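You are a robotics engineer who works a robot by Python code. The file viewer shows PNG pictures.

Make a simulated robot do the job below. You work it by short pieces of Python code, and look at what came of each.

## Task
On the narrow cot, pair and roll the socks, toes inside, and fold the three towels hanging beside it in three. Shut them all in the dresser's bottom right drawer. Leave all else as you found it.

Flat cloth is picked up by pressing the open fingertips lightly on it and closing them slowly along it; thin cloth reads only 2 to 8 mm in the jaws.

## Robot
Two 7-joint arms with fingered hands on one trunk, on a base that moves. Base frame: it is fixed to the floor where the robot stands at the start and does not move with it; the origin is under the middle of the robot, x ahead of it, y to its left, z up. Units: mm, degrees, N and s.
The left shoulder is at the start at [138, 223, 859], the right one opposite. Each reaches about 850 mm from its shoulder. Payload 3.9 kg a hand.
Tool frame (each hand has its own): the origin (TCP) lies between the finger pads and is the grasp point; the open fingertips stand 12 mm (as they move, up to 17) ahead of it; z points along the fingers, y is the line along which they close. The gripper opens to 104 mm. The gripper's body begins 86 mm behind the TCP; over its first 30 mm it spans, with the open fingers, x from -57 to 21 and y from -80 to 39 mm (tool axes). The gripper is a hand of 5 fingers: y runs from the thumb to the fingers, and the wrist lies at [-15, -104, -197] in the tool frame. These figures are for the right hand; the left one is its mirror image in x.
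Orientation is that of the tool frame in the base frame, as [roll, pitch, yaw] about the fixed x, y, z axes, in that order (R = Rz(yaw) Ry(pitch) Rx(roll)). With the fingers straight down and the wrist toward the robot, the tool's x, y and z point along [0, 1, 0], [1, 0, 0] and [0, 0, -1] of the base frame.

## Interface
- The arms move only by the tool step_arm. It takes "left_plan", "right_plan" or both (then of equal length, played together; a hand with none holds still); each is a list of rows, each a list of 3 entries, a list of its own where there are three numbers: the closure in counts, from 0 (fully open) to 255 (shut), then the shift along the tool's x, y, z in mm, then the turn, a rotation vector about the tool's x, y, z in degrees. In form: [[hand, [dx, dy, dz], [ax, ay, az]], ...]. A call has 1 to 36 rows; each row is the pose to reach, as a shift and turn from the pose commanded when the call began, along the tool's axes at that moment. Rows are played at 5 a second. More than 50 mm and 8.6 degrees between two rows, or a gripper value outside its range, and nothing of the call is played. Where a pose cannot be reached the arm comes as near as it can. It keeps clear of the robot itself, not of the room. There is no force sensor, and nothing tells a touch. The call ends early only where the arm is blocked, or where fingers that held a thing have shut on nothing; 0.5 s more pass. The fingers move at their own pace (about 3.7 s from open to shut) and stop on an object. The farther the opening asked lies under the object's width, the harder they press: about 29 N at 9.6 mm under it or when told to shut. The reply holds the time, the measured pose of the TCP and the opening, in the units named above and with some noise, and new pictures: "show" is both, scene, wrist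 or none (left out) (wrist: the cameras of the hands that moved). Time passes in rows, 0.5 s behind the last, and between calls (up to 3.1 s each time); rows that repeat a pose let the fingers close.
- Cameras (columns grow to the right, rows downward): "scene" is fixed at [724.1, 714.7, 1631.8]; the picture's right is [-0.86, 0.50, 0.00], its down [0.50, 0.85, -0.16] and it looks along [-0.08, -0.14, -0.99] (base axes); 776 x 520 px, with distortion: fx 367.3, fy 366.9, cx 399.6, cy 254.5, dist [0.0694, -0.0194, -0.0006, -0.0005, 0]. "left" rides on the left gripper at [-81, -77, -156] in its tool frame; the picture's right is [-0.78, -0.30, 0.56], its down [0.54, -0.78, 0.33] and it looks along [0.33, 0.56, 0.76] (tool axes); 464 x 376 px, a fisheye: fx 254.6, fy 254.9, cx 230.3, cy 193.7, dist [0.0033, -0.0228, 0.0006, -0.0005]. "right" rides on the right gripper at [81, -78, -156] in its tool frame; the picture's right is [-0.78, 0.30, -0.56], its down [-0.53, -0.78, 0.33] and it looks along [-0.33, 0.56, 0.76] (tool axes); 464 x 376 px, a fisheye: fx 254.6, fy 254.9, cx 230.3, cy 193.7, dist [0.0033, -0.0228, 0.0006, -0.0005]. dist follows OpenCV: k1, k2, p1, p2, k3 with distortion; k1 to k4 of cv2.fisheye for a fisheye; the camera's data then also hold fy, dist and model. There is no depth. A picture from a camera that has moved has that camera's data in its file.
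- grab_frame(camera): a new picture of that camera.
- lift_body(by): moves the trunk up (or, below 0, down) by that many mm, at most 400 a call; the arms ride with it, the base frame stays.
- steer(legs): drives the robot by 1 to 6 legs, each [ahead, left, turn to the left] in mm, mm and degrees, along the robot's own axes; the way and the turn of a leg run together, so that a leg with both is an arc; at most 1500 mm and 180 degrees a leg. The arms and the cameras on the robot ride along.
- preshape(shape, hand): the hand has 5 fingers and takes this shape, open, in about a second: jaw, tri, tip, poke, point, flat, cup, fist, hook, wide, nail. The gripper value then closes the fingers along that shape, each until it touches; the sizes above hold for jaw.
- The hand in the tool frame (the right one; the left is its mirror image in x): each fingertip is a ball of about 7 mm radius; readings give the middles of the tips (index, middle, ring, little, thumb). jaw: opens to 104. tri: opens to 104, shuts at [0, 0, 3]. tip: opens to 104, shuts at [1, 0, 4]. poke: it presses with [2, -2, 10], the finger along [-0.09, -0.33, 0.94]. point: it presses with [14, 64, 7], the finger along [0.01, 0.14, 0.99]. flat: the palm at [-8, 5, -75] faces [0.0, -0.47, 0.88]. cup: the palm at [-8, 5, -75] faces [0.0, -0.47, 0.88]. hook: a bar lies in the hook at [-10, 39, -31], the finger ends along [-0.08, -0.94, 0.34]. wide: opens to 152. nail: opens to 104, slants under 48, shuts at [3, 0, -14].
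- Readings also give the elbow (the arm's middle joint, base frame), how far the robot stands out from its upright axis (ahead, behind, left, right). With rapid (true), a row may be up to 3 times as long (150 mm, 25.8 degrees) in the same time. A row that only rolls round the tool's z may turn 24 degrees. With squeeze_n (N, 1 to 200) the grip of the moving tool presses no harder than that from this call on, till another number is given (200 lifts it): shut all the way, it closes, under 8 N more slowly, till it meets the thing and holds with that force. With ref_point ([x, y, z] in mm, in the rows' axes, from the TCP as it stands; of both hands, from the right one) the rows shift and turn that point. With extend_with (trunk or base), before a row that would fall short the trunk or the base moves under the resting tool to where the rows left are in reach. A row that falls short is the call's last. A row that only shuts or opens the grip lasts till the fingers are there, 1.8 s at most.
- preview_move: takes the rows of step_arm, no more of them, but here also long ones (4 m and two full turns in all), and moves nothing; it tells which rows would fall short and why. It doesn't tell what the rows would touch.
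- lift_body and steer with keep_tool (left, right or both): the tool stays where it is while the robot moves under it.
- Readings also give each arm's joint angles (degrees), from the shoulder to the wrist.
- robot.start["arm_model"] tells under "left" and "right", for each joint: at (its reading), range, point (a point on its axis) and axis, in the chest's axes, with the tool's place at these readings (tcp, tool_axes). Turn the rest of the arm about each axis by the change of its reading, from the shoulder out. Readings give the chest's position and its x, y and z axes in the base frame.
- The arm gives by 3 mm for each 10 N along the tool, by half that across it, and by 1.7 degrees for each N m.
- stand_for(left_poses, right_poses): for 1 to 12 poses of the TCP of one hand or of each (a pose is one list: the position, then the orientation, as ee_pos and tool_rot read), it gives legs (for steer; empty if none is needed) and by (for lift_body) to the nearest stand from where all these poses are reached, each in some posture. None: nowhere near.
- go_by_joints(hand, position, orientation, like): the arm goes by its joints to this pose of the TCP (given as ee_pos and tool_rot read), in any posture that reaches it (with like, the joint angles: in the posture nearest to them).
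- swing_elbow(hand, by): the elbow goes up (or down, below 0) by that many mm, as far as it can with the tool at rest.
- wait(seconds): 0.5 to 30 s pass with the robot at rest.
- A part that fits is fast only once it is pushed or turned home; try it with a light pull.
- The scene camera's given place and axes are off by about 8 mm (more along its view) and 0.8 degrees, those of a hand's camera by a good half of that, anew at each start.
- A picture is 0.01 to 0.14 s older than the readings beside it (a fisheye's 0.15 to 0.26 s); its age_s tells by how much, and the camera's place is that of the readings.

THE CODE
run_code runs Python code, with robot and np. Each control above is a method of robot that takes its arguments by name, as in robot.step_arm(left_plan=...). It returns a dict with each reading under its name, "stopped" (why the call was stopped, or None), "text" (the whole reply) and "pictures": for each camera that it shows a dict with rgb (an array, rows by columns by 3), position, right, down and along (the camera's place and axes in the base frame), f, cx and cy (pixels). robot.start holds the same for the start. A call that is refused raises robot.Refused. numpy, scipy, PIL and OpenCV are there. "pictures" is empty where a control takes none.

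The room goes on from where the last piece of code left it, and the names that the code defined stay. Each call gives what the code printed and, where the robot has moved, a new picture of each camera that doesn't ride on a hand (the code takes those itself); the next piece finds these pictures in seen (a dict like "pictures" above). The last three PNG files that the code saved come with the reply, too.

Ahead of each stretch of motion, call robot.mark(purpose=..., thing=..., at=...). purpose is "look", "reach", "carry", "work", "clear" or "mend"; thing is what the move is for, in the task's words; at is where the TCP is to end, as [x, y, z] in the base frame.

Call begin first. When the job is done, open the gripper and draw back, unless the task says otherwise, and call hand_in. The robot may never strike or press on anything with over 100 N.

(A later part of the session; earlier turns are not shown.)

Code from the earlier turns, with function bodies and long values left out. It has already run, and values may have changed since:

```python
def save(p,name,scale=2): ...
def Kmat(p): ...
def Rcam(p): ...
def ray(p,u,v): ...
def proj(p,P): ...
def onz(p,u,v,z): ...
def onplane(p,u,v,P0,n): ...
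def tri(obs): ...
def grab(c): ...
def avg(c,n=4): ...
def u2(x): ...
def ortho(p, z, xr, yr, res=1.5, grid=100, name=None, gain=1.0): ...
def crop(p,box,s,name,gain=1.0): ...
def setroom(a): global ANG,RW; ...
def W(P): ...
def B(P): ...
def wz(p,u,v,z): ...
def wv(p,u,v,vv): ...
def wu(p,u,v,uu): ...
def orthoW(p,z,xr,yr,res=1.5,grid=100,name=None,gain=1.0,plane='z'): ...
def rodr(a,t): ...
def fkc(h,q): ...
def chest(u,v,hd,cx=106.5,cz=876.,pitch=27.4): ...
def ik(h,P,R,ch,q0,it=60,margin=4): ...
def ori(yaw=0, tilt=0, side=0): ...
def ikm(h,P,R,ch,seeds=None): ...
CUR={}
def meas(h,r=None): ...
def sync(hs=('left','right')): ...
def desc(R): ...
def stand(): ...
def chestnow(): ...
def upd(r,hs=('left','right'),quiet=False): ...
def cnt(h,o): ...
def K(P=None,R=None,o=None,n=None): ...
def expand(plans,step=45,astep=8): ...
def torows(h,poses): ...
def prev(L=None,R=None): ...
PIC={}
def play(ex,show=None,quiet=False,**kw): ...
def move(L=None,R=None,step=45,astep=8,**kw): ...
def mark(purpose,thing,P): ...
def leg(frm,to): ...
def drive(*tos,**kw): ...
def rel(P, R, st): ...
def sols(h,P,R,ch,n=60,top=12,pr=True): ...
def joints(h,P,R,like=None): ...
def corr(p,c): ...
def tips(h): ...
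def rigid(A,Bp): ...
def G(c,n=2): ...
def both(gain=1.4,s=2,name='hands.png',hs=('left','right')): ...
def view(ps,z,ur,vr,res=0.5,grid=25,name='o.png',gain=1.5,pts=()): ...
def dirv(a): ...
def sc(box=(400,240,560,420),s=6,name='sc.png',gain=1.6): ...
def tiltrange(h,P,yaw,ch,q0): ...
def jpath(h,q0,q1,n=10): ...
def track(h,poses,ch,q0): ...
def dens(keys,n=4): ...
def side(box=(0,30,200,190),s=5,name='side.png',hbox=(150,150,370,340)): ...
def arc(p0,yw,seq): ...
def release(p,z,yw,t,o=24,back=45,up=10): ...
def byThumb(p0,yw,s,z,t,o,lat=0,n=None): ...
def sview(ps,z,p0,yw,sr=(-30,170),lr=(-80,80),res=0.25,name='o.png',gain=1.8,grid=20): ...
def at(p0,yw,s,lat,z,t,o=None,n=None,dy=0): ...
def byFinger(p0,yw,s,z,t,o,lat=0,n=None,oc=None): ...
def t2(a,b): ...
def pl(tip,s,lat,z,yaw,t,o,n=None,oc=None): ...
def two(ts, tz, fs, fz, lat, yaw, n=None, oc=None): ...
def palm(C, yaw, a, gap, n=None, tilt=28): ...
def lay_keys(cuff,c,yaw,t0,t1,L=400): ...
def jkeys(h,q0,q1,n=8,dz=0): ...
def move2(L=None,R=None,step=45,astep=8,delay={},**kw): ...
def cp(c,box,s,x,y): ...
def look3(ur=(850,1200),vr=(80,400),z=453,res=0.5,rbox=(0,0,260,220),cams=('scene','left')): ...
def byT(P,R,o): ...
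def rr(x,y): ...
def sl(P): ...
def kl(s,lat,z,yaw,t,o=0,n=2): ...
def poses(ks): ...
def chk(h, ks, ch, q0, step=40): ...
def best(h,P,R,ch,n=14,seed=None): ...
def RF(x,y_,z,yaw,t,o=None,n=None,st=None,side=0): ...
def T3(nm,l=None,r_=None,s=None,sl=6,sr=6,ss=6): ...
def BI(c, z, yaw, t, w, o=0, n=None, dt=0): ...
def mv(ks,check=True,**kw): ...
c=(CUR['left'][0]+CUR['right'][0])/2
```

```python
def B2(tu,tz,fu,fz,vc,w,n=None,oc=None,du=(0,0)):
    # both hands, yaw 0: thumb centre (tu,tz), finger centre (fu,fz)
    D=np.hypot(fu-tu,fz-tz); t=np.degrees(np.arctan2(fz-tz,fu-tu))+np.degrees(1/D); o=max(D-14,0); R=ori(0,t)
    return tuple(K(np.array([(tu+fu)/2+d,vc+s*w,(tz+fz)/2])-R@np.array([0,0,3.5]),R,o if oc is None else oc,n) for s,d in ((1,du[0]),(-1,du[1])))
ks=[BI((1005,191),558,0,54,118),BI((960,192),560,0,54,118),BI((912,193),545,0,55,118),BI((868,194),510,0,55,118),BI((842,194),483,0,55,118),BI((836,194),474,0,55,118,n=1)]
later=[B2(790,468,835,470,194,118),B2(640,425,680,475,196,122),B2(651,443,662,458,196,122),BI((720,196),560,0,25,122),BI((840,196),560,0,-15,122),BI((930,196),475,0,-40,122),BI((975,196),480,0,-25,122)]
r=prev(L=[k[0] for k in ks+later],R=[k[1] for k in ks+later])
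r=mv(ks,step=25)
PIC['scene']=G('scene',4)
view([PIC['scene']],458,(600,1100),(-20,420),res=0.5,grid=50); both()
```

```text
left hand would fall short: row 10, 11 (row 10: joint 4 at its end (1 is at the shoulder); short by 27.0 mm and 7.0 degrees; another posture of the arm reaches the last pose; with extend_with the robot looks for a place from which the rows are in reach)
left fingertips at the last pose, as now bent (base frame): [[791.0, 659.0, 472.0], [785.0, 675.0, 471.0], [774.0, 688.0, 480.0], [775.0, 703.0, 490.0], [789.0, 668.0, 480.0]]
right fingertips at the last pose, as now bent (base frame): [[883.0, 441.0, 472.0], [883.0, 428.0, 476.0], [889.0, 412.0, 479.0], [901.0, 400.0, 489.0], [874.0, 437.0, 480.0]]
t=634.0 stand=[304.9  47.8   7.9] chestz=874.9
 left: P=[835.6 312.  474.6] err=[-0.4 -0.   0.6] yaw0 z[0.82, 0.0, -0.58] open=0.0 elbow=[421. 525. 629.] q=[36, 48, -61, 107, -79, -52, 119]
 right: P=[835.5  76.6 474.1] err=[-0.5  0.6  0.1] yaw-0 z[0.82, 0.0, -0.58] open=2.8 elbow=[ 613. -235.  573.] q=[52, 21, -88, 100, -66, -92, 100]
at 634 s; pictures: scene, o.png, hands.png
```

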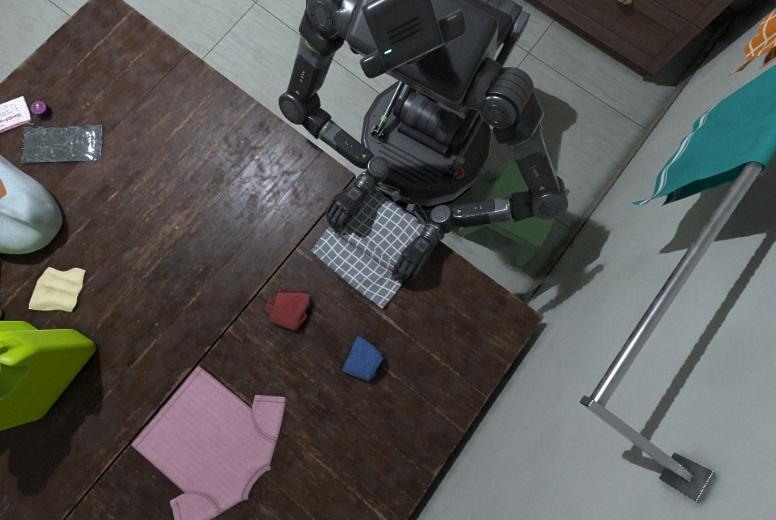

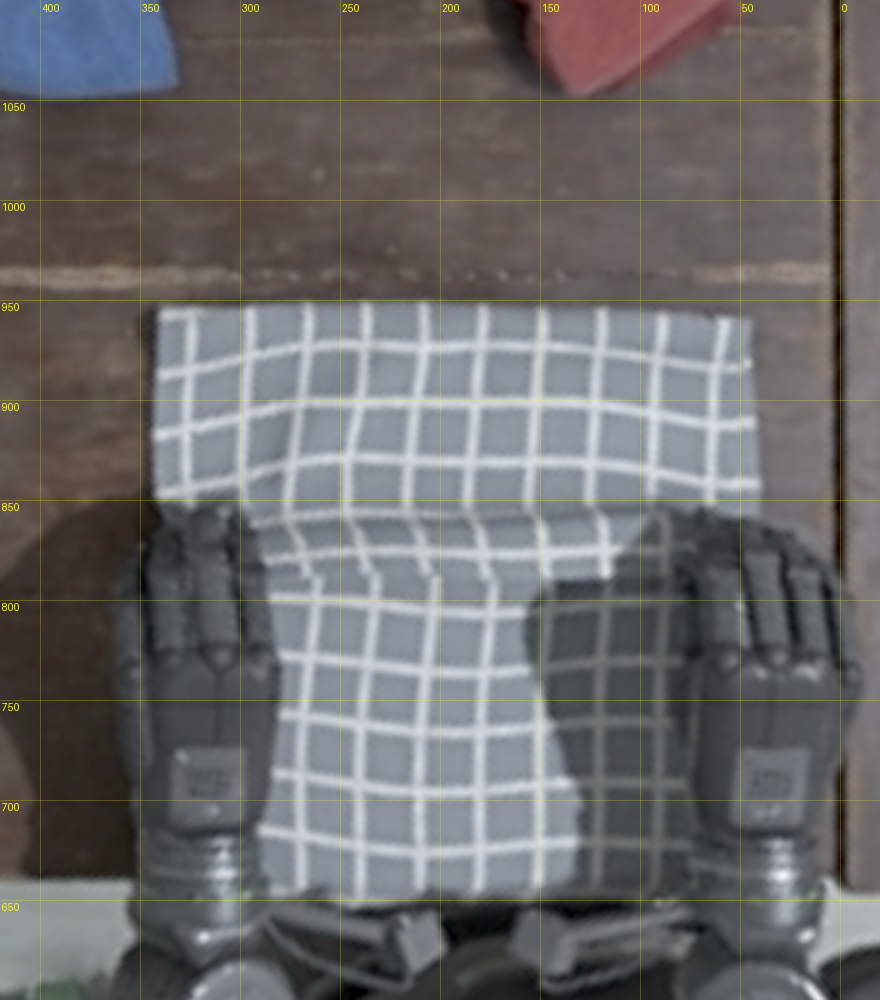

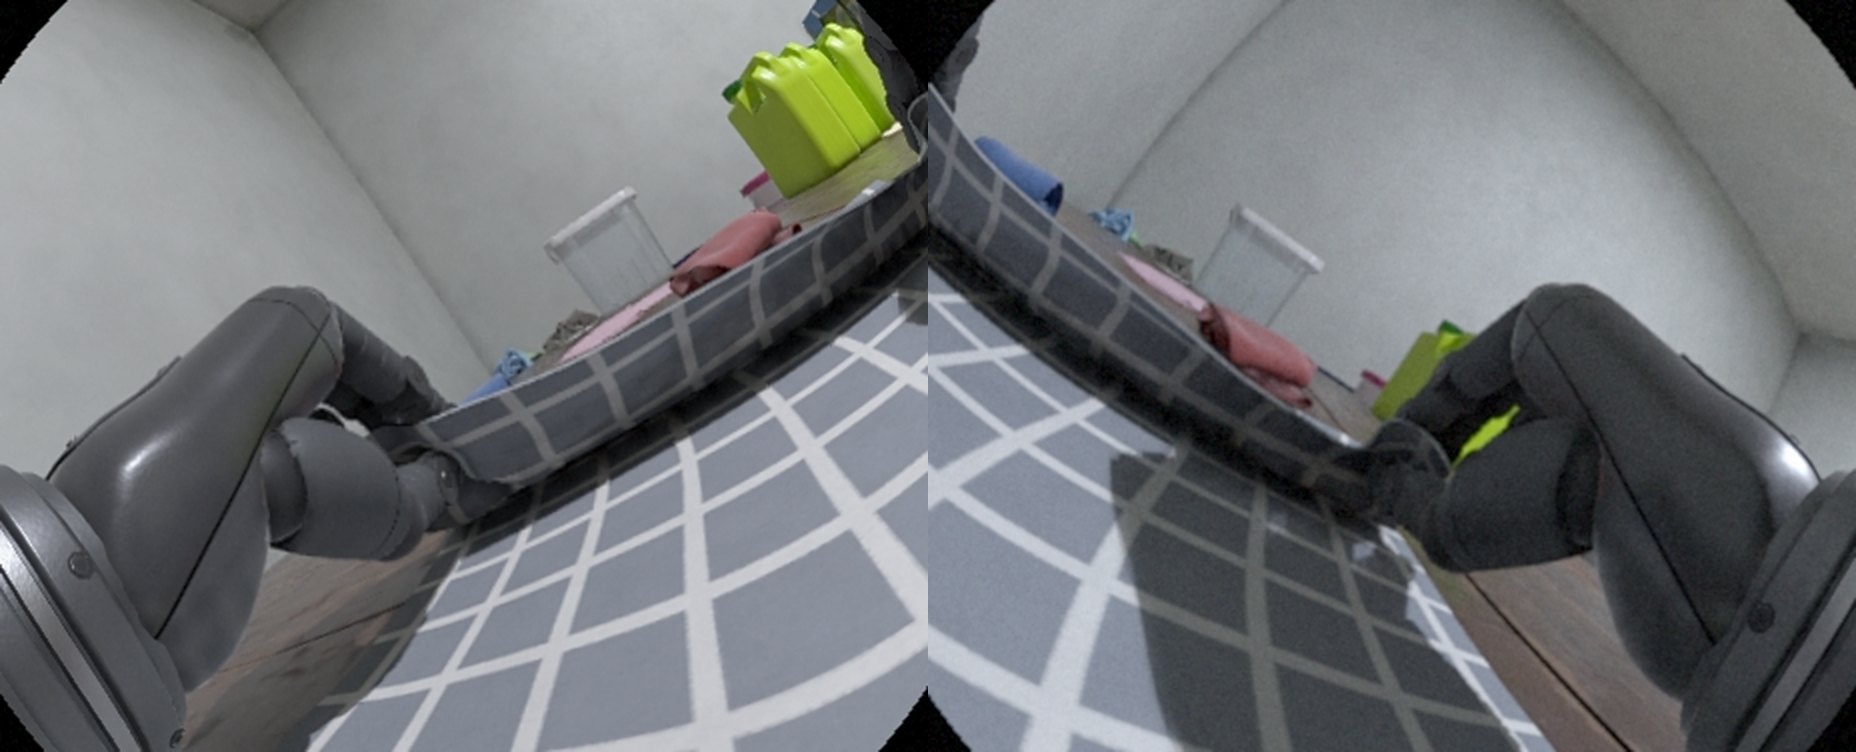

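```python
ks=[B2(820,466,845,478,194,118,n=2),B2(800,467,848,472,194,118,n=3),B2(782,469,848,467,194,118,n=3)]
ks2=[B2(765,482,826,498,195,120,n=2),B2(670,485,722,520,196,122),B2(622,440,664,488,196,123)]
later=[B2(651,443,662,458,196,122),BI((700,196),520,0,55,122),BI((770,196),570,0,38,122),BI((850,196),560,0,5,122),BI((900,196),510,0,-25,122),BI((920,196),475,0,-40,122),BI((975,196),480,0,-25,122)]
r=prev(L=[k[0] for k in ks+ks2+later],R=[k[1] for k in ks+ks2+later])
r=mv(ks)
mark('reach','gray towel free hem',(655,73,452))
r=mv(ks2,step=35)
for c in ('left','right','scene'): PIC[c]=G(c,4)
view([PIC['scene']],456,(600,1000),(-20,420),res=0.5,grid=50); both()
```

```text
every row is in reach
left fingertips at the last pose, as now bent (base frame): [[791.0, 659.0, 472.0], [785.0, 675.0, 471.0], [774.0, 688.0, 480.0], [775.0, 703.0, 490.0], [789.0, 667.0, 480.0]]
right fingertips at the last pose, as now bent (base frame): [[883.0, 441.0, 472.0], [883.0, 428.0, 476.0], [889.0, 412.0, 479.0], [901.0, 400.0, 489.0], [874.0, 437.0, 480.0]]
t=636.6 stand=[304.9  47.8   7.9] chestz=874.9
 left: P=[814.3 312.4 471.8] err=[-0.8  0.4  0.3] yaw0 z[-0.02, -0.0, -1.0] open=49.9 elbow=[513. 555. 696.] q=[66, 52, -66, 119, 25, -67, 59]
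 right: P=[815.2  76.3 471.9] err=[0.1 0.3 0.4] yaw0 z[-0.02, -0.0, -1.0] open=49.5 elbow=[ 647. -224.  590.] q=[57, 20, -62, 116, 2, -99, 70]
t=638.7 stand=[305.   47.7   7.9] chestz=875.8
 left: P=[640.  318.6 466.7] err=[-0.3 -0.4  0.4] yaw0 z[0.76, 0.0, -0.65] open=49.4 elbow=[346. 565. 693.] q=[17, 63, -74, 121, -92, -74, 123]
 right: P=[640.1  72.7 466.9] err=[-0.2 -0.3  0.6] yaw0 z[0.76, 0.0, -0.65] open=49.2 elbow=[ 466. -243.  543.] q=[24, 19, -90, 108, -90, -98, 92]
at 639 s; pictures: scene, o.png, hands.png
```

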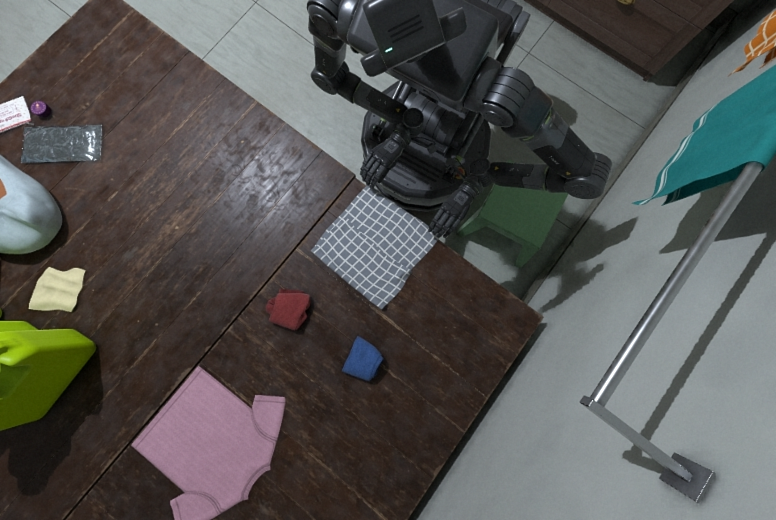

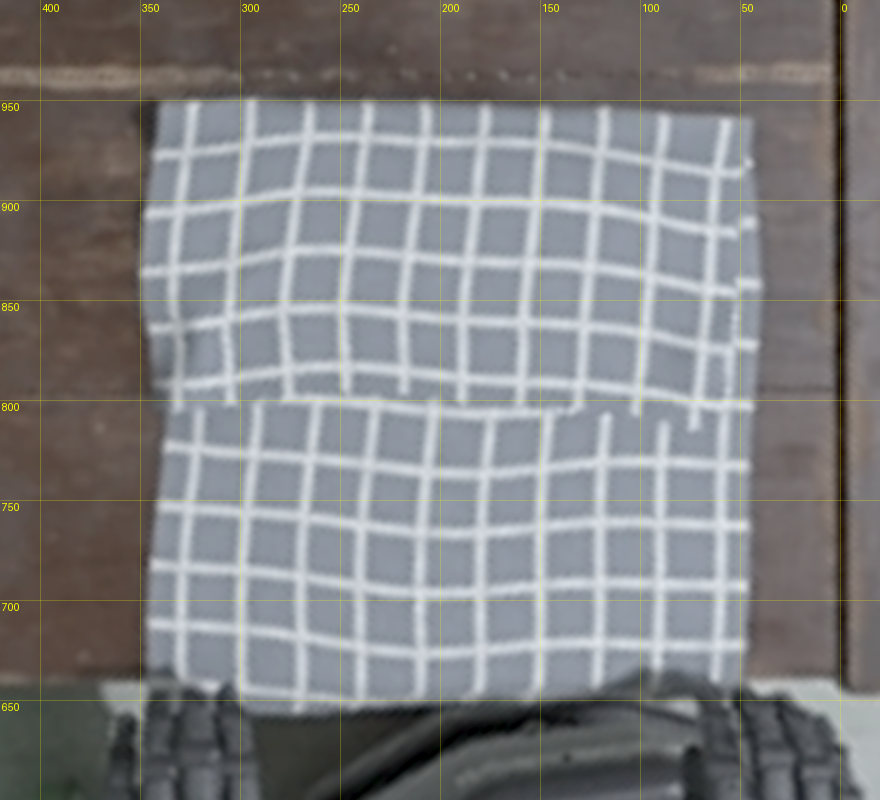

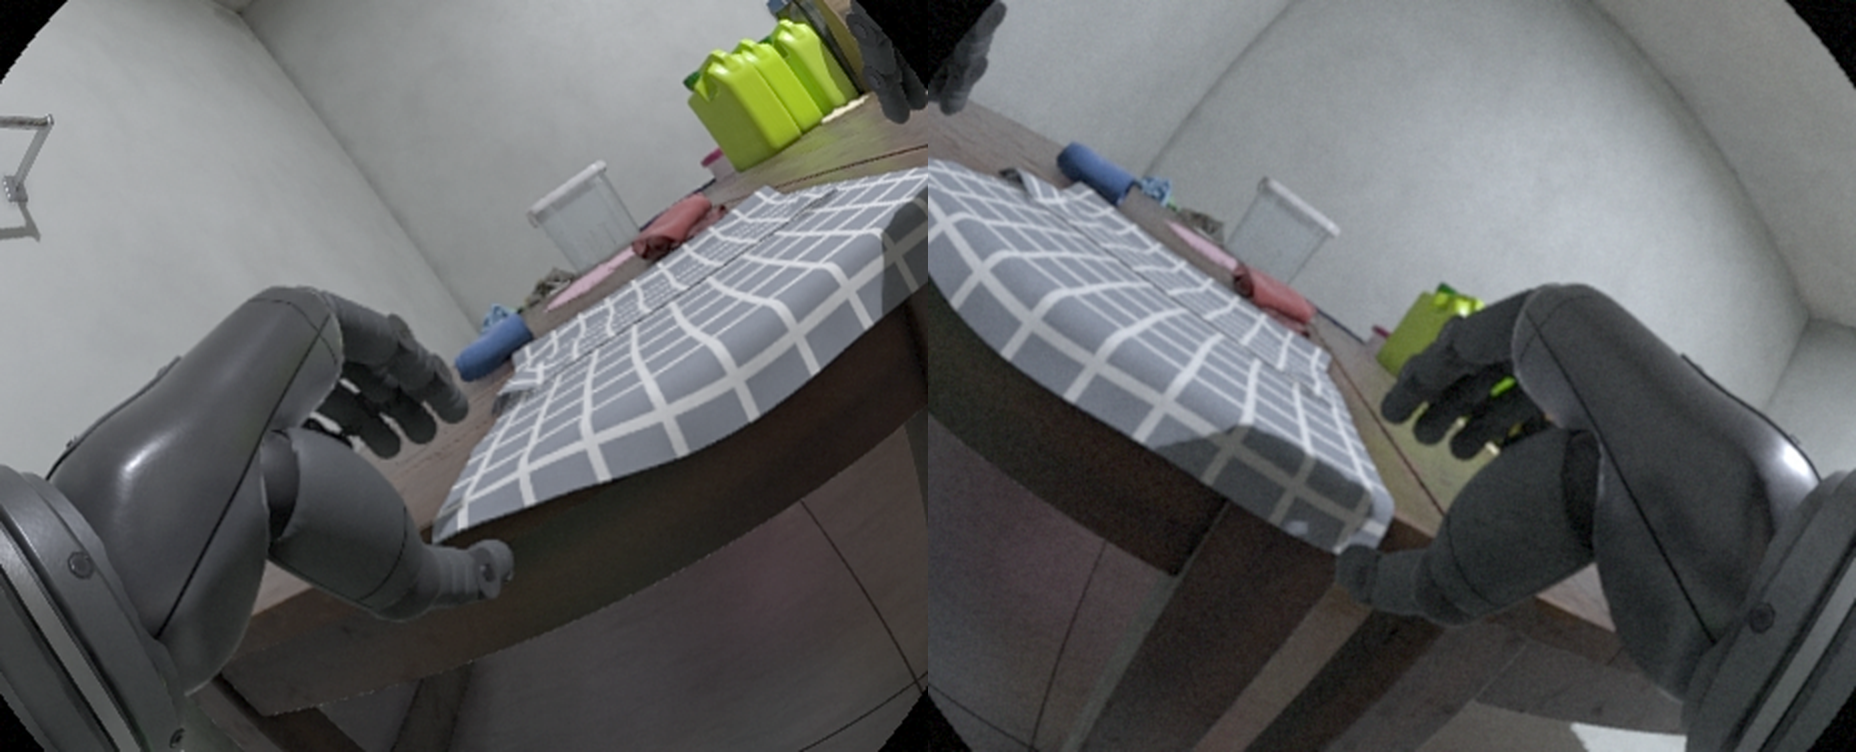

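```python
pl_,pr_=PIC['left'],PIC['right']
Lp={1:(463,530),2:(528,503),3:(603,480),4:(682,455),5:(755,417),6:(813,373),7:(866,328)}
Rp={10:(1340,548),9:(1272,522),8:(1208,480),7:(1138,440),6:(1068,400),5:(1008,357),4:(955,310)}
for k in (4,5,6,7):
    X,e=tri([(pl_,Lp[k][0]/2-.25,Lp[k][1]/2-.25),(pr_,(Rp[k][0]-928)/2-.25,Rp[k][1]/2-.25)]); print(k,W(X).round(1),e)
for k in (1,2,3): print(k,[wv(pl_,Lp[k][0]/2,Lp[k][1]/2,330-29.7*(k-1)+d).round(1) for d in (-3,0,3)])
for k in (10,9,8): print(k,[wv(pr_,(Rp[k][0]-928)/2,Rp[k][1]/2,330-29.7*(k-1)+d).round(1) for d in (-3,0,3)])
print('edge L',wz(pl_,300/2,592/2,451).round(1),wz(pl_,410/2,537/2,451).round(1),' edge R',wz(pr_,(1400-928)/2,520/2,451).round(1),wz(pr_,(1600-928)/2,625/2,451).round(1))
print('apron bottom',wu(pl_,500/2,650/2,662).round(),wu(pr_,(1100-928)/2,538/2,662).round())
crop(pr_,(110,190,270,330),7,'a.png',2.0); crop(pl_,(170,200,330,340),7,'b.png',2.0)
```

```text
4 [638.2 244.8 431.3] [0.6, 0.6]
5 [638.4 215.  429.1] [0.1, 0.1]
6 [640.9 187.1 428.7] [0.3, 0.3]
7 [643.6 157.6 429.3] [0.0, 0.0]
1 [array([630.9, 327. , 451.2]), array([636.3, 330. , 449.3]), array([641.7, 333. , 447.4])]
2 [array([625.4, 297.3, 450.4]), array([633.2, 300.3, 447.5]), array([641. , 303.3, 444.7])]
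3 [array([610.1, 267.6, 450.4]), array([623.9, 270.6, 444.9]), array([637.7, 273.6, 439.3])]
10 [array([663.4,  59.7, 423.1]), array([657.2,  62.7, 425.8]), array([651. ,  65.7, 428.5])]
9 [array([672.8,  89.4, 414.6]), array([663.3,  92.4, 419. ]), array([653.7,  95.4, 423.4])]
8 [array([704.1, 119.1, 403.1]), array([683.3, 122.1, 412.4]), array([662.5, 125.1, 421.8])]
edge L [659.3 450.  451. ] [656.8 365.7 451. ]  edge R [654.7  49.4 451. ] [648.4 -99.2 451. ]
apron bottom [662. 371. 372.] [662. 153. 370.]
at 639 s; pictures: a.png, b.png
```

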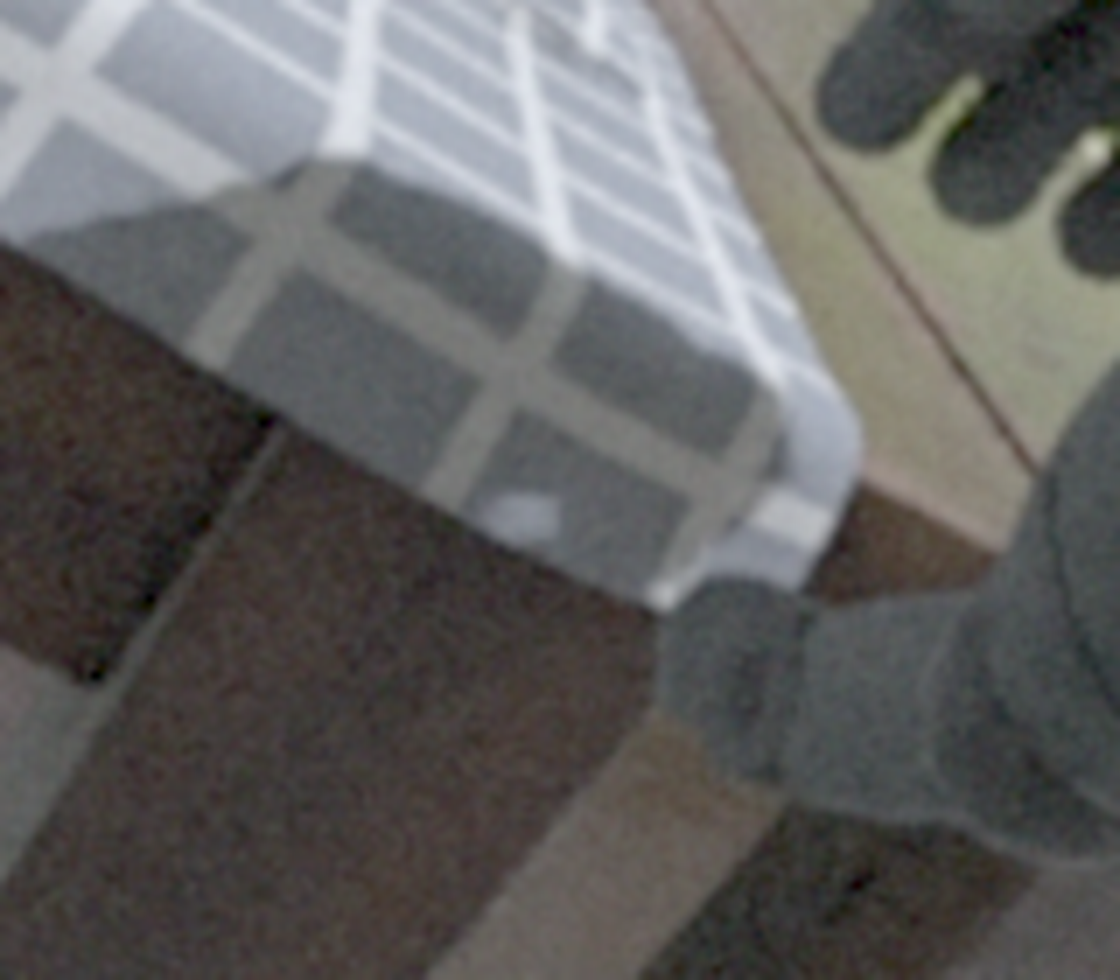

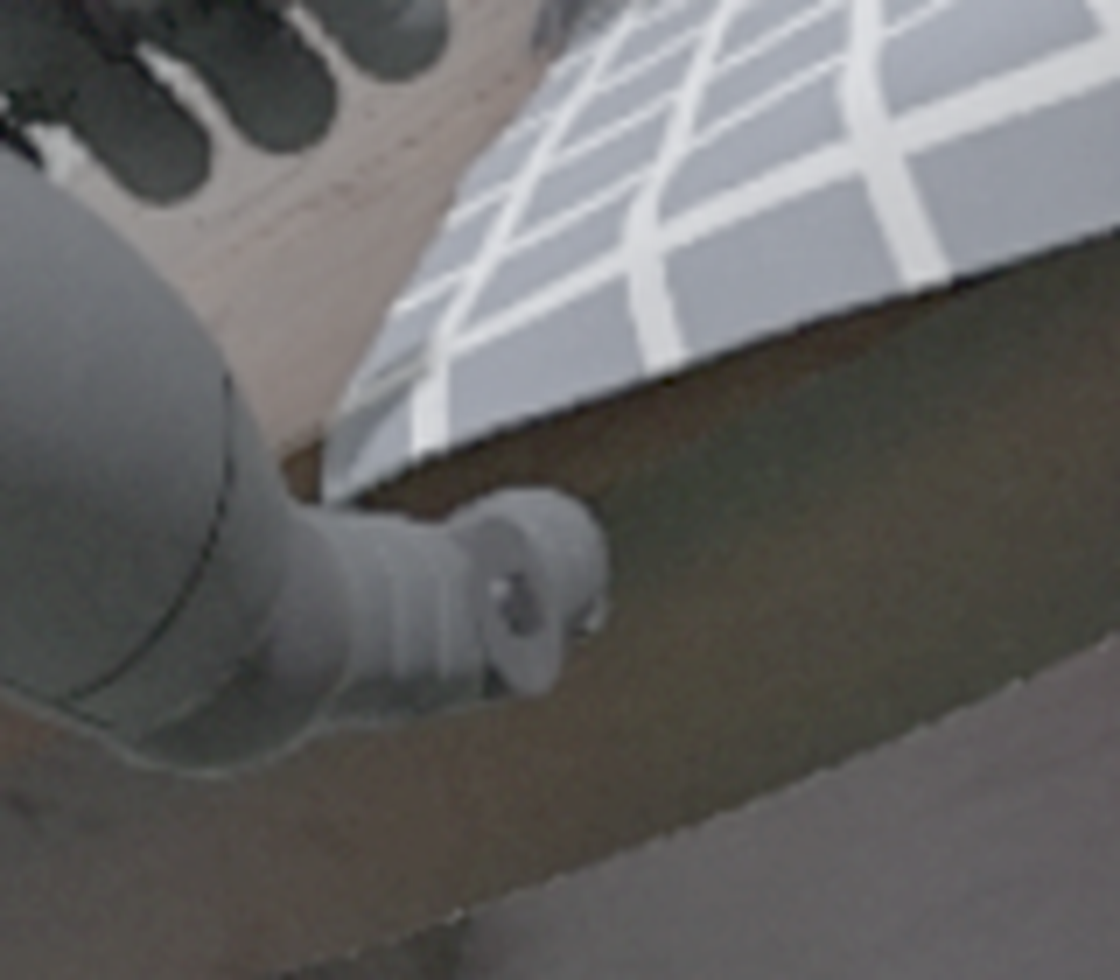

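```python
def T2(tu,tz,fu,fz,v,n=None,oc=None,yaw=0):
    D=np.hypot(fu-tu,fz-tz); t=np.degrees(np.arctan2(fz-tz,fu-tu))+np.degrees(1/D); o=max(D-14,0); R=ori(yaw,t)
    return K(np.array([(tu+fu)/2,v,(tz+fz)/2])-R@np.array([0,0,3.5]),R,o if oc is None else oc,n)
vl,vr=321,73
L=[T2(626,430,664,480,vl,2),T2(640,428,674,474,vl,2),T2(649,431,676,469,vl,2),T2(649,436,674,467,vl,2),T2(649,441,671,464,vl,2),T2(649,441,668,460.5,vl,2)]
R=[T2(628,417,670,478,vr,2),T2(648,414,686,470,vr,2),T2(648,421,680,468,vr,2),T2(642,431,668,468,vr,2),T2(638,441,660,468,vr,2),T2(648,443,665,464,vr,2)]
r=prev(L=L,R=R)
if 'every row' in r['text']:
    r=move(L=L,R=R)
    PIC['left']=G('left',3); PIC['right']=G('right',6)
    crop(PIC['right'],(130,150,300,310),7,'a.png',2.0); crop(PIC['left'],(165,150,335,310),7,'b.png',2.0)
```

```text
every row is in reach
left fingertips at the last pose, as now bent (base frame): [[511.0, 548.0, 473.0], [505.0, 564.0, 474.0], [496.0, 578.0, 477.0], [484.0, 590.0, 487.0], [468.0, 537.0, 427.0]]
right fingertips at the last pose, as now bent (base frame): [[596.0, 328.0, 479.0], [602.0, 312.0, 478.0], [606.0, 295.0, 481.0], [604.0, 278.0, 490.0], [562.0, 307.0, 428.0]]
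t=641.6 stand=[304.9  47.8   7.9] chestz=875.7
 left: P=[655.8 321.8 453.5] err=[-0.2  0.8  0.4] yaw0 z[0.74, 0.0, -0.67] open=13.8 elbow=[351. 564. 688.] q=[19, 62, -72, 119, -89, -70, 122]
 right: P=[653.6  73.  456. ] err=[-0.1 -0.   0.4] yaw0 z[0.8, 0.01, -0.6] open=15.4 elbow=[ 470. -240.  542.] q=[25, 19, -89, 103, -92, -97, 96]
at 643 s; pictures: scene, a.png, b.png
```

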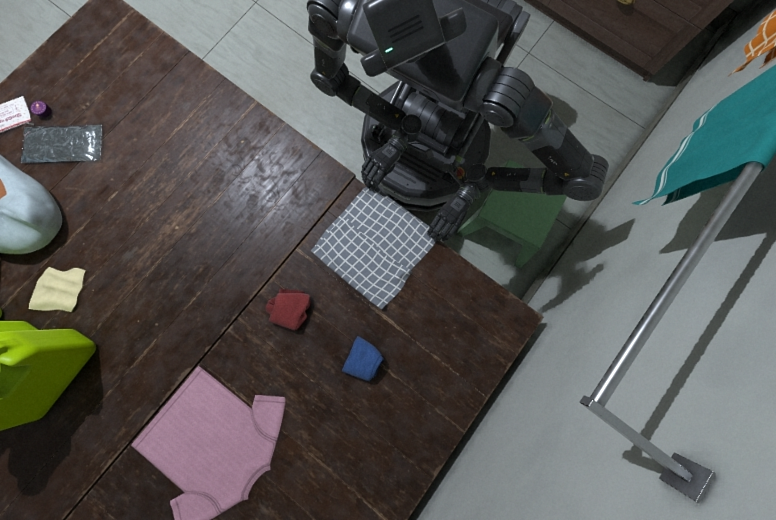

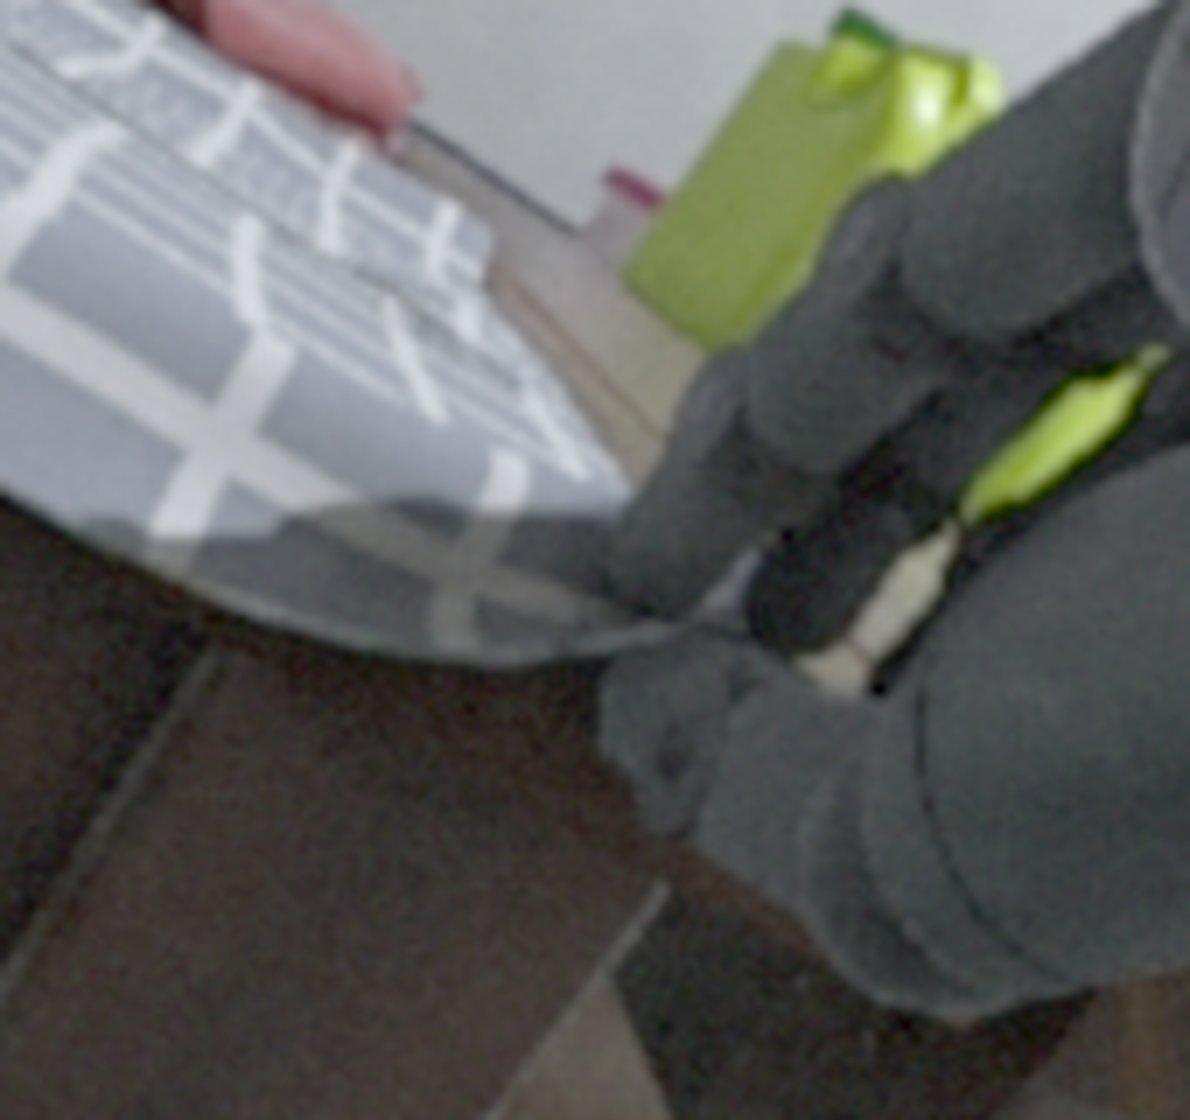

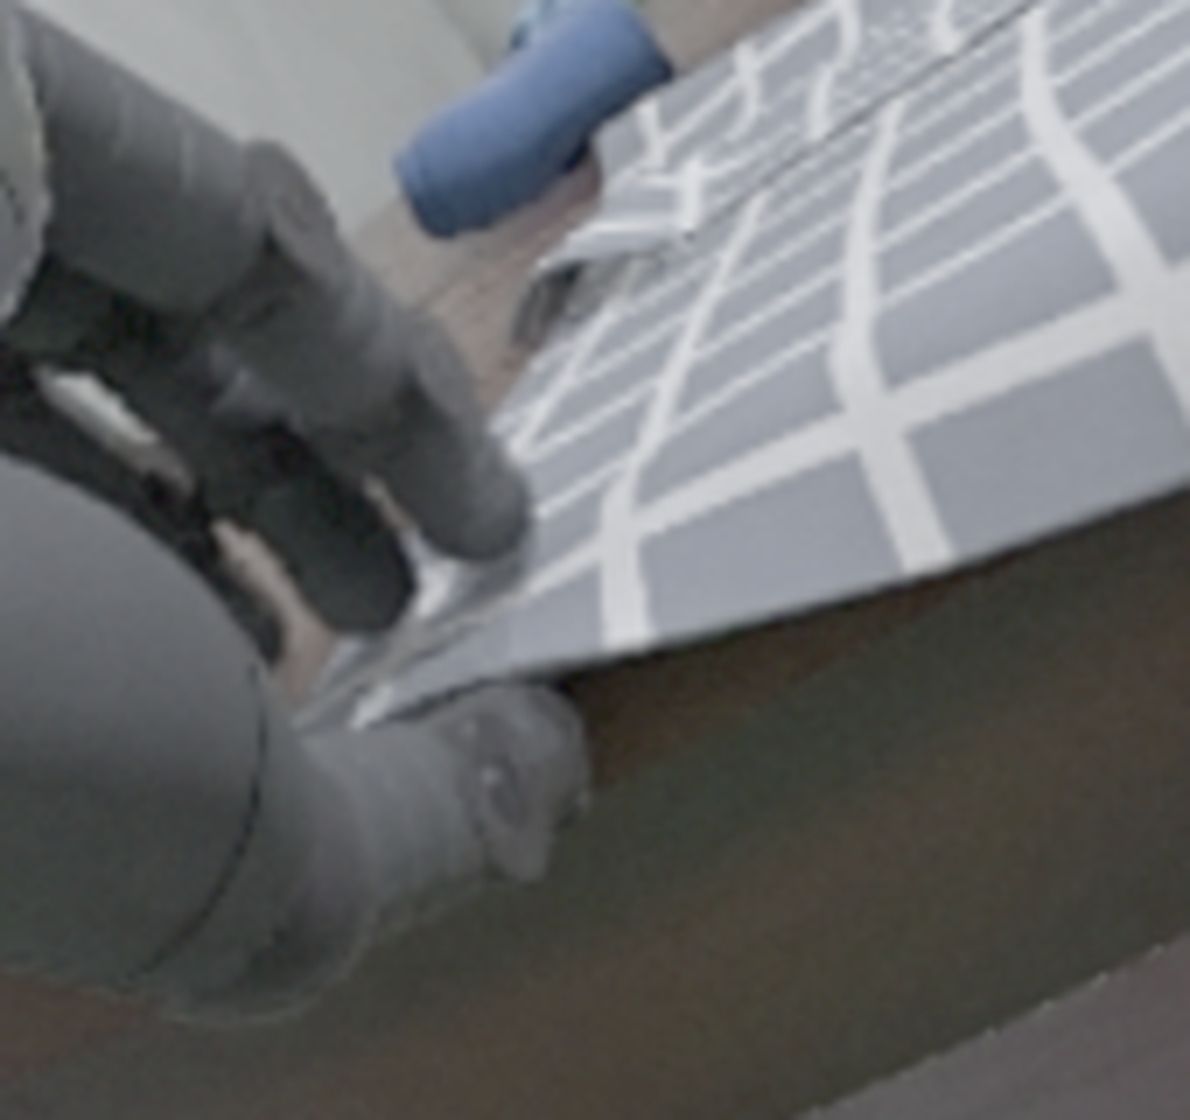

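```python
L=[T2(649,442,662,459.5,vl,2,oc=0),T2(650,446,659,458,vl,3,oc=0),K(n=2)]
R=[T2(650,445,662,461,vr,2,oc=0),T2(651,447,660,459,vr,3,oc=0),K(n=2)]
r=move(L=L,R=R,squeeze_n=25)
mark('work','gray towel',(925,73,475))
r=mv([BI((660,197),480,0,55,124),BI((690,197),530,0,54,124)],step=25)
both()
PIC['scene']=G('scene',4); view([PIC['scene']],456,(600,1000),(-20,420),res=0.5,grid=50)
```

```text
t=644.6 stand=[304.9  47.8   7.9] chestz=874.8
 left: P=[650.9 320.2 456.5] err=[-0.7 -0.8  2.6] yaw0 z[0.84, -0.0, -0.54] open=0.0 elbow=[351. 554. 672.] q=[19, 59, -75, 113, -99, -77, 129]
 right: P=[651.9  73.4 455.3] err=[-0.7  0.4  0.4] yaw0 z[0.84, 0.0, -0.55] open=0.8 elbow=[ 471. -236.  540.] q=[25, 18, -90, 100, -95, -98, 98]
t=647.1 stand=[304.9  47.8   7.9] chestz=874.7
 left: P=[689.7 321.1 530.6] err=[-0.3  0.1  0.6] yaw-0 z[0.81, -0.0, -0.59] open=0.0 elbow=[362. 578. 710.] q=[22, 67, -70, 130, -86, -70, 117]
 right: P=[690.1  72.8 530.5] err=[ 0.1 -0.2  0.5] yaw0 z[0.81, 0.01, -0.59] open=0.0 elbow=[ 496. -245.  543.] q=[29, 20, -87, 118, -89, -95, 82]
at 647 s; pictures: scene, hands.png, o.png
```

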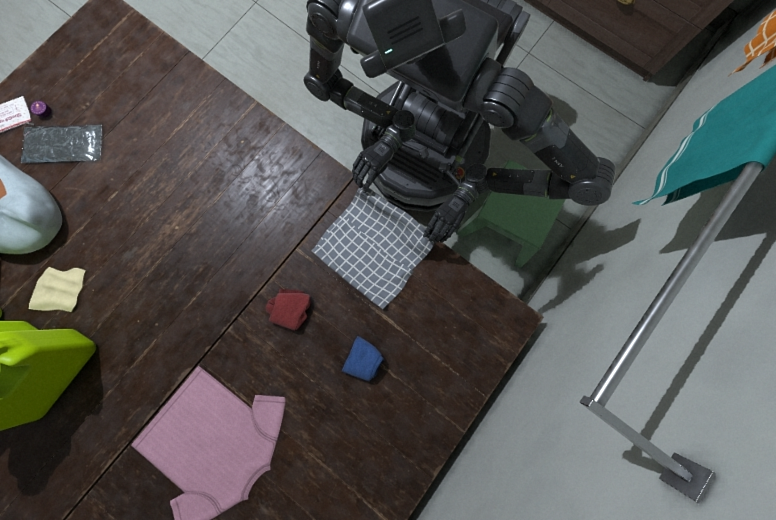

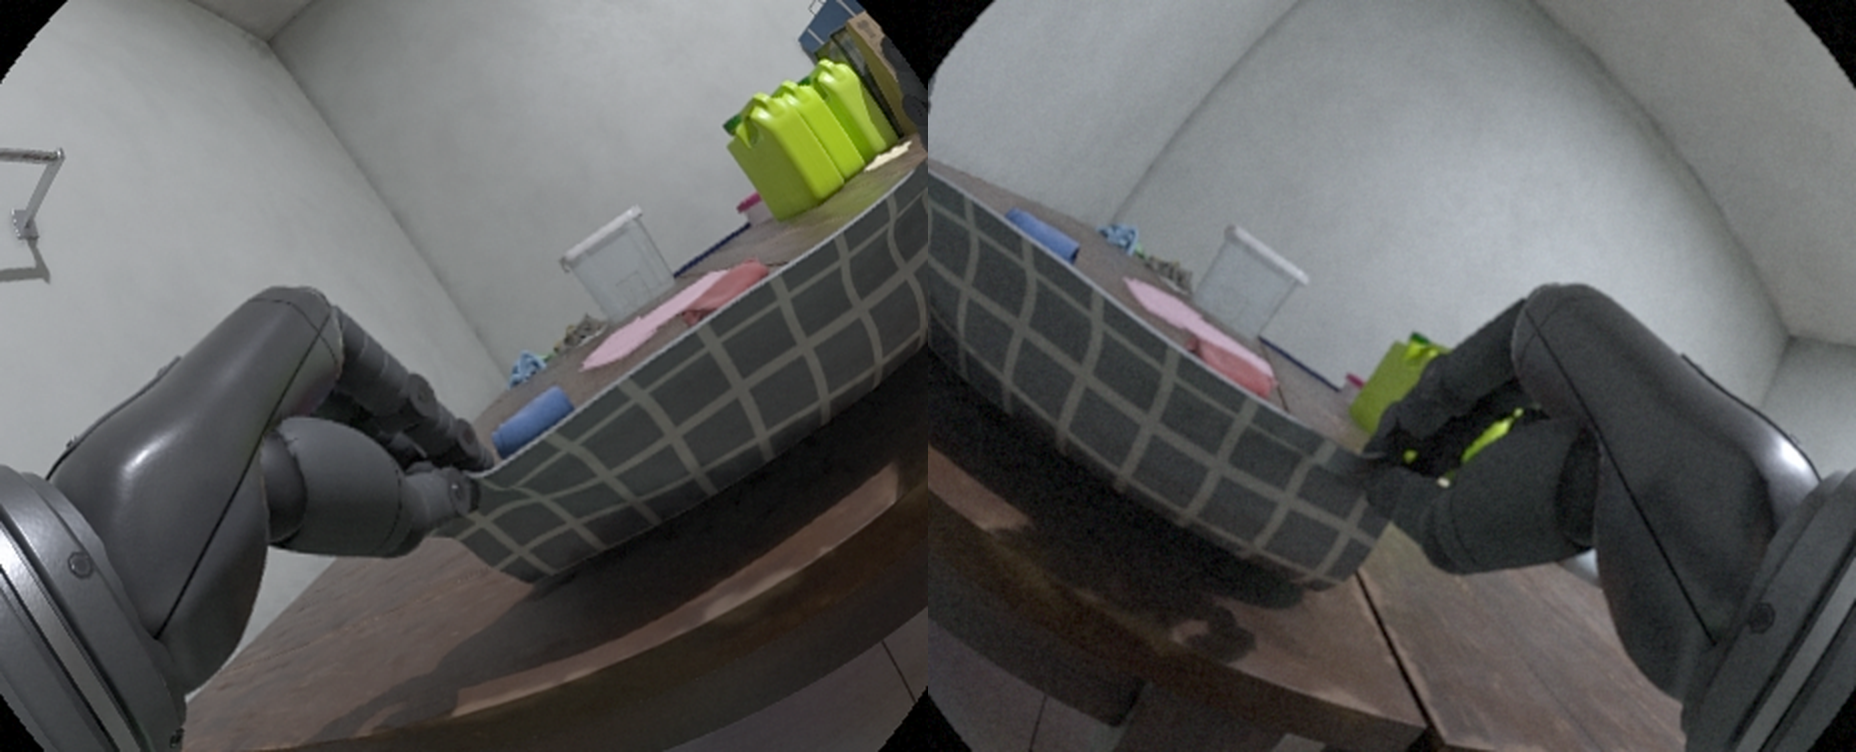

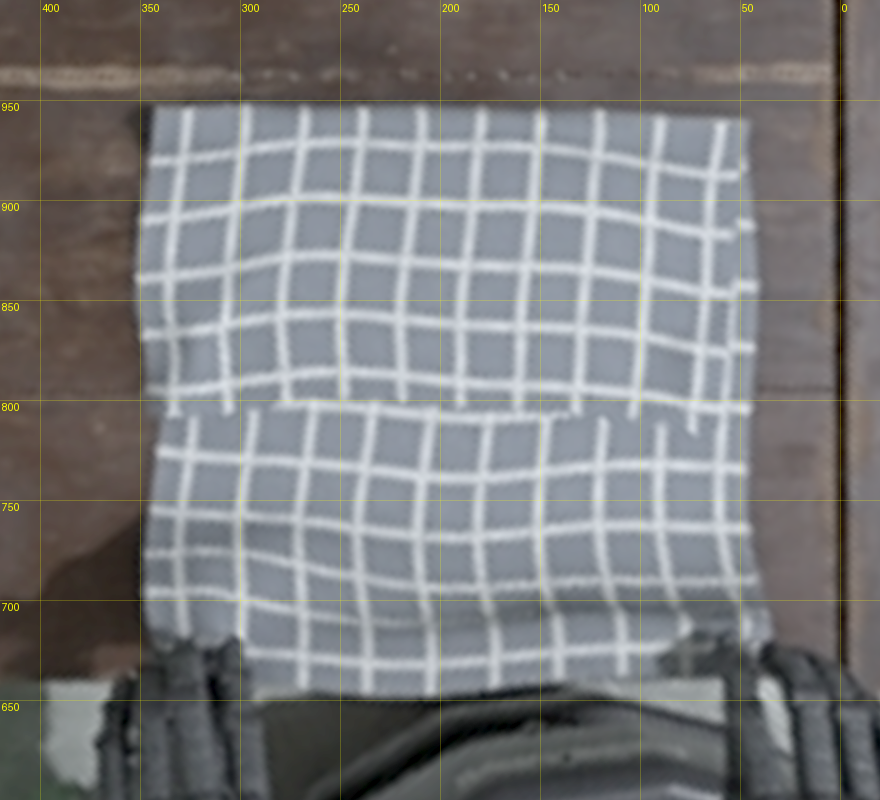

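```python
def BD(ul,ur,z,t,vl,vr,o=0,n=None): return K((ul,vl,z),ori(0,t),o,n),K((ur,vr,z),ori(0,t),o,n)
ks=[BD(730,727,552,47,321,74),BD(785,780,570,30,321,74),BD(840,833,560,6,321,74),BD(890,880,523,-19,321,74),BD(921,910,489,-36,321,74),BD(929,918,476,-40,321,74,n=2)]
r=mv(ks,step=28)
PIC['scene']=G('scene',4); view([PIC['scene']],460,(700,1000),(-20,420),res=0.5,grid=50); both()
```

```text
t=650.9 stand=[304.9  47.8   7.9] chestz=874.9
 left: P=[929.5 320.3 476.4] err=[ 0.5 -0.7  0.4] yaw0 z[-0.64, -0.0, -0.76] open=0.0 elbow=[683. 417. 730.] q=[92, 19, -66, 50, 63, -88, 19]
 right: P=[918.5  74.7 476.9] err=[0.5 0.7 0.9] yaw-0 z[-0.64, 0.0, -0.77] open=0.0 elbow=[ 731. -135.  658.] q=[77, 5, -42, 64, 36, -103, 42]
at 651 s; pictures: scene, o.png, hands.png
```

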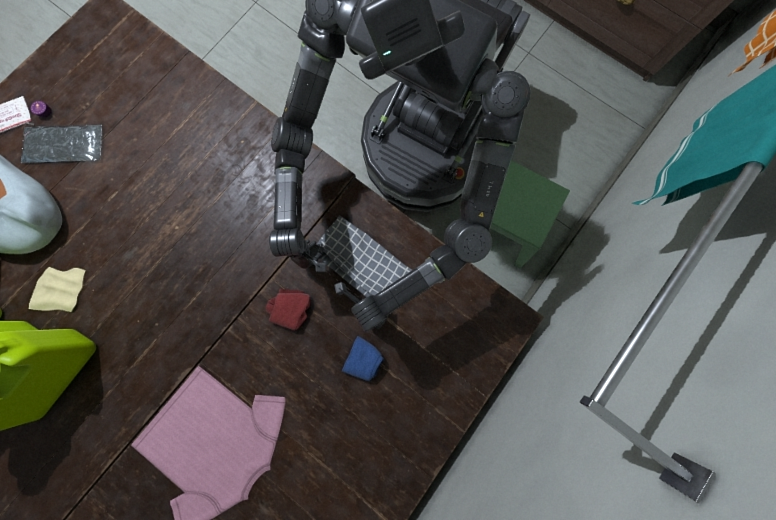

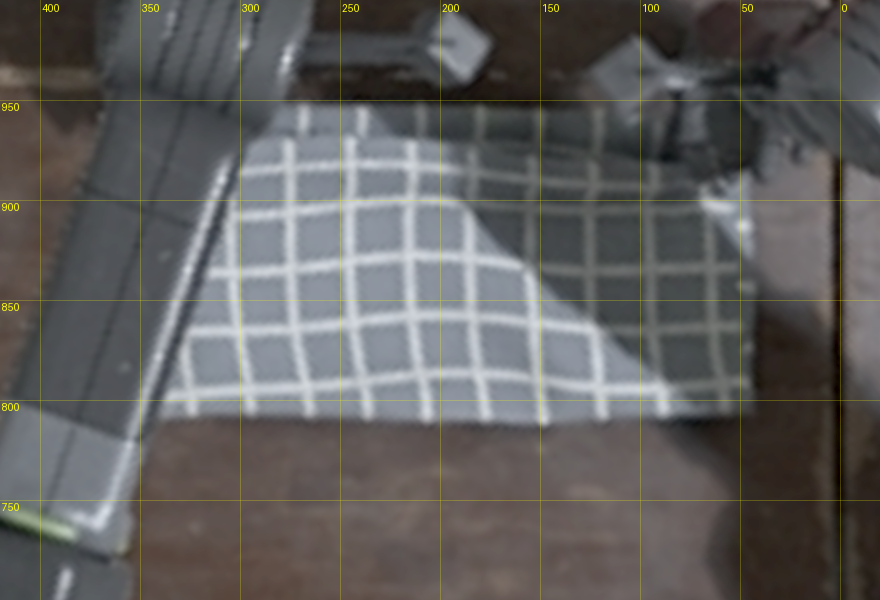

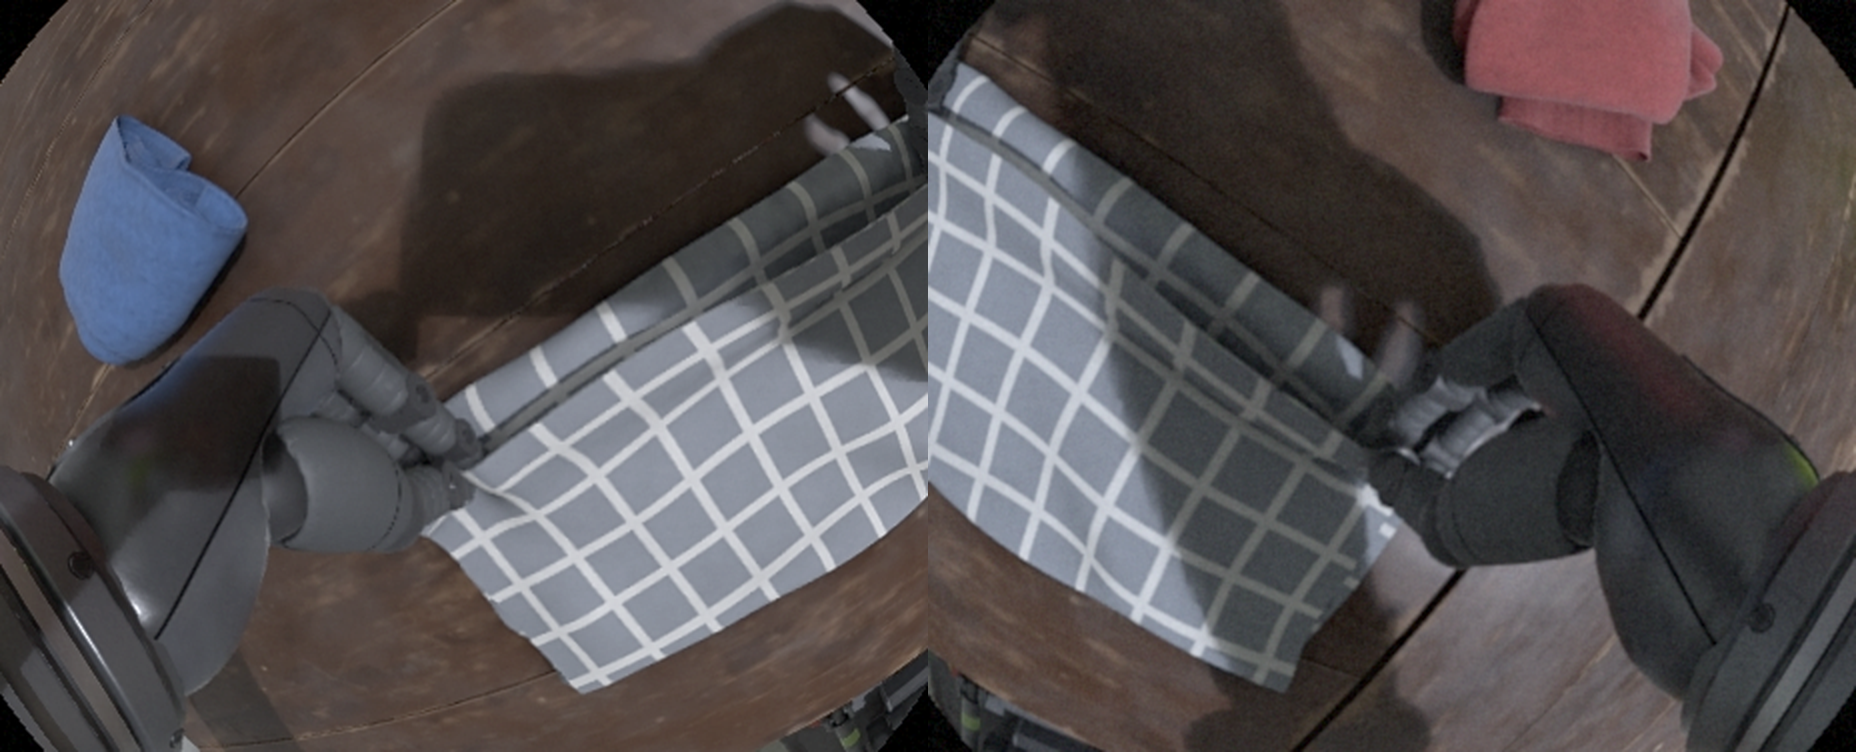

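```python
L=[T2(918,478,945,468,321,2),T2(912,474,960,471,321,4),T2(895,492,955,498,318,2),T2(835,492,900,494,310,2)]
R=[T2(907,478,934,468,74,2),T2(902,474,950,471,74,4),T2(890,495,950,501,74,2),T2(850,530,905,548,70,2)]
mark('clear','gray towel',(875,70,540))
r=prev(L=L,R=R)
if 'every row' in r['text']:
    r=move(L=L,R=R)
    for c in ('left','right','scene'): PIC[c]=G(c,4)
    view([PIC['scene']],460,(700,1000),(-20,420),res=0.5,grid=50); both()
```

```text
every row is in reach
left fingertips at the last pose, as now bent (base frame): [[693.0, 609.0, 492.0], [686.0, 629.0, 491.0], [676.0, 640.0, 496.0], [672.0, 653.0, 509.0], [686.0, 616.0, 495.0]]
right fingertips at the last pose, as now bent (base frame): [[792.0, 408.0, 541.0], [794.0, 386.0, 542.0], [798.0, 369.0, 543.0], [800.0, 354.0, 555.0], [786.0, 398.0, 544.0]]
t=653.8 stand=[305.   47.7   7.9] chestz=874.7
 left: P=[867.4 310.3 496.7] err=[0.1 0.3 0.2] yaw-0 z[0.05, -0.0, -1.0] open=48.2 elbow=[539. 542. 694.] q=[70, 48, -63, 113, 27, -66, 56]
 right: P=[876.   69.8 542.8] err=[-0.4 -0.2  0.5] yaw-0 z[0.33, -0.0, -0.94] open=42.5 elbow=[ 679. -237.  617.] q=[65, 23, -67, 119, -11, -97, 73]
at 654 s; pictures: scene, o.png, hands.png
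```

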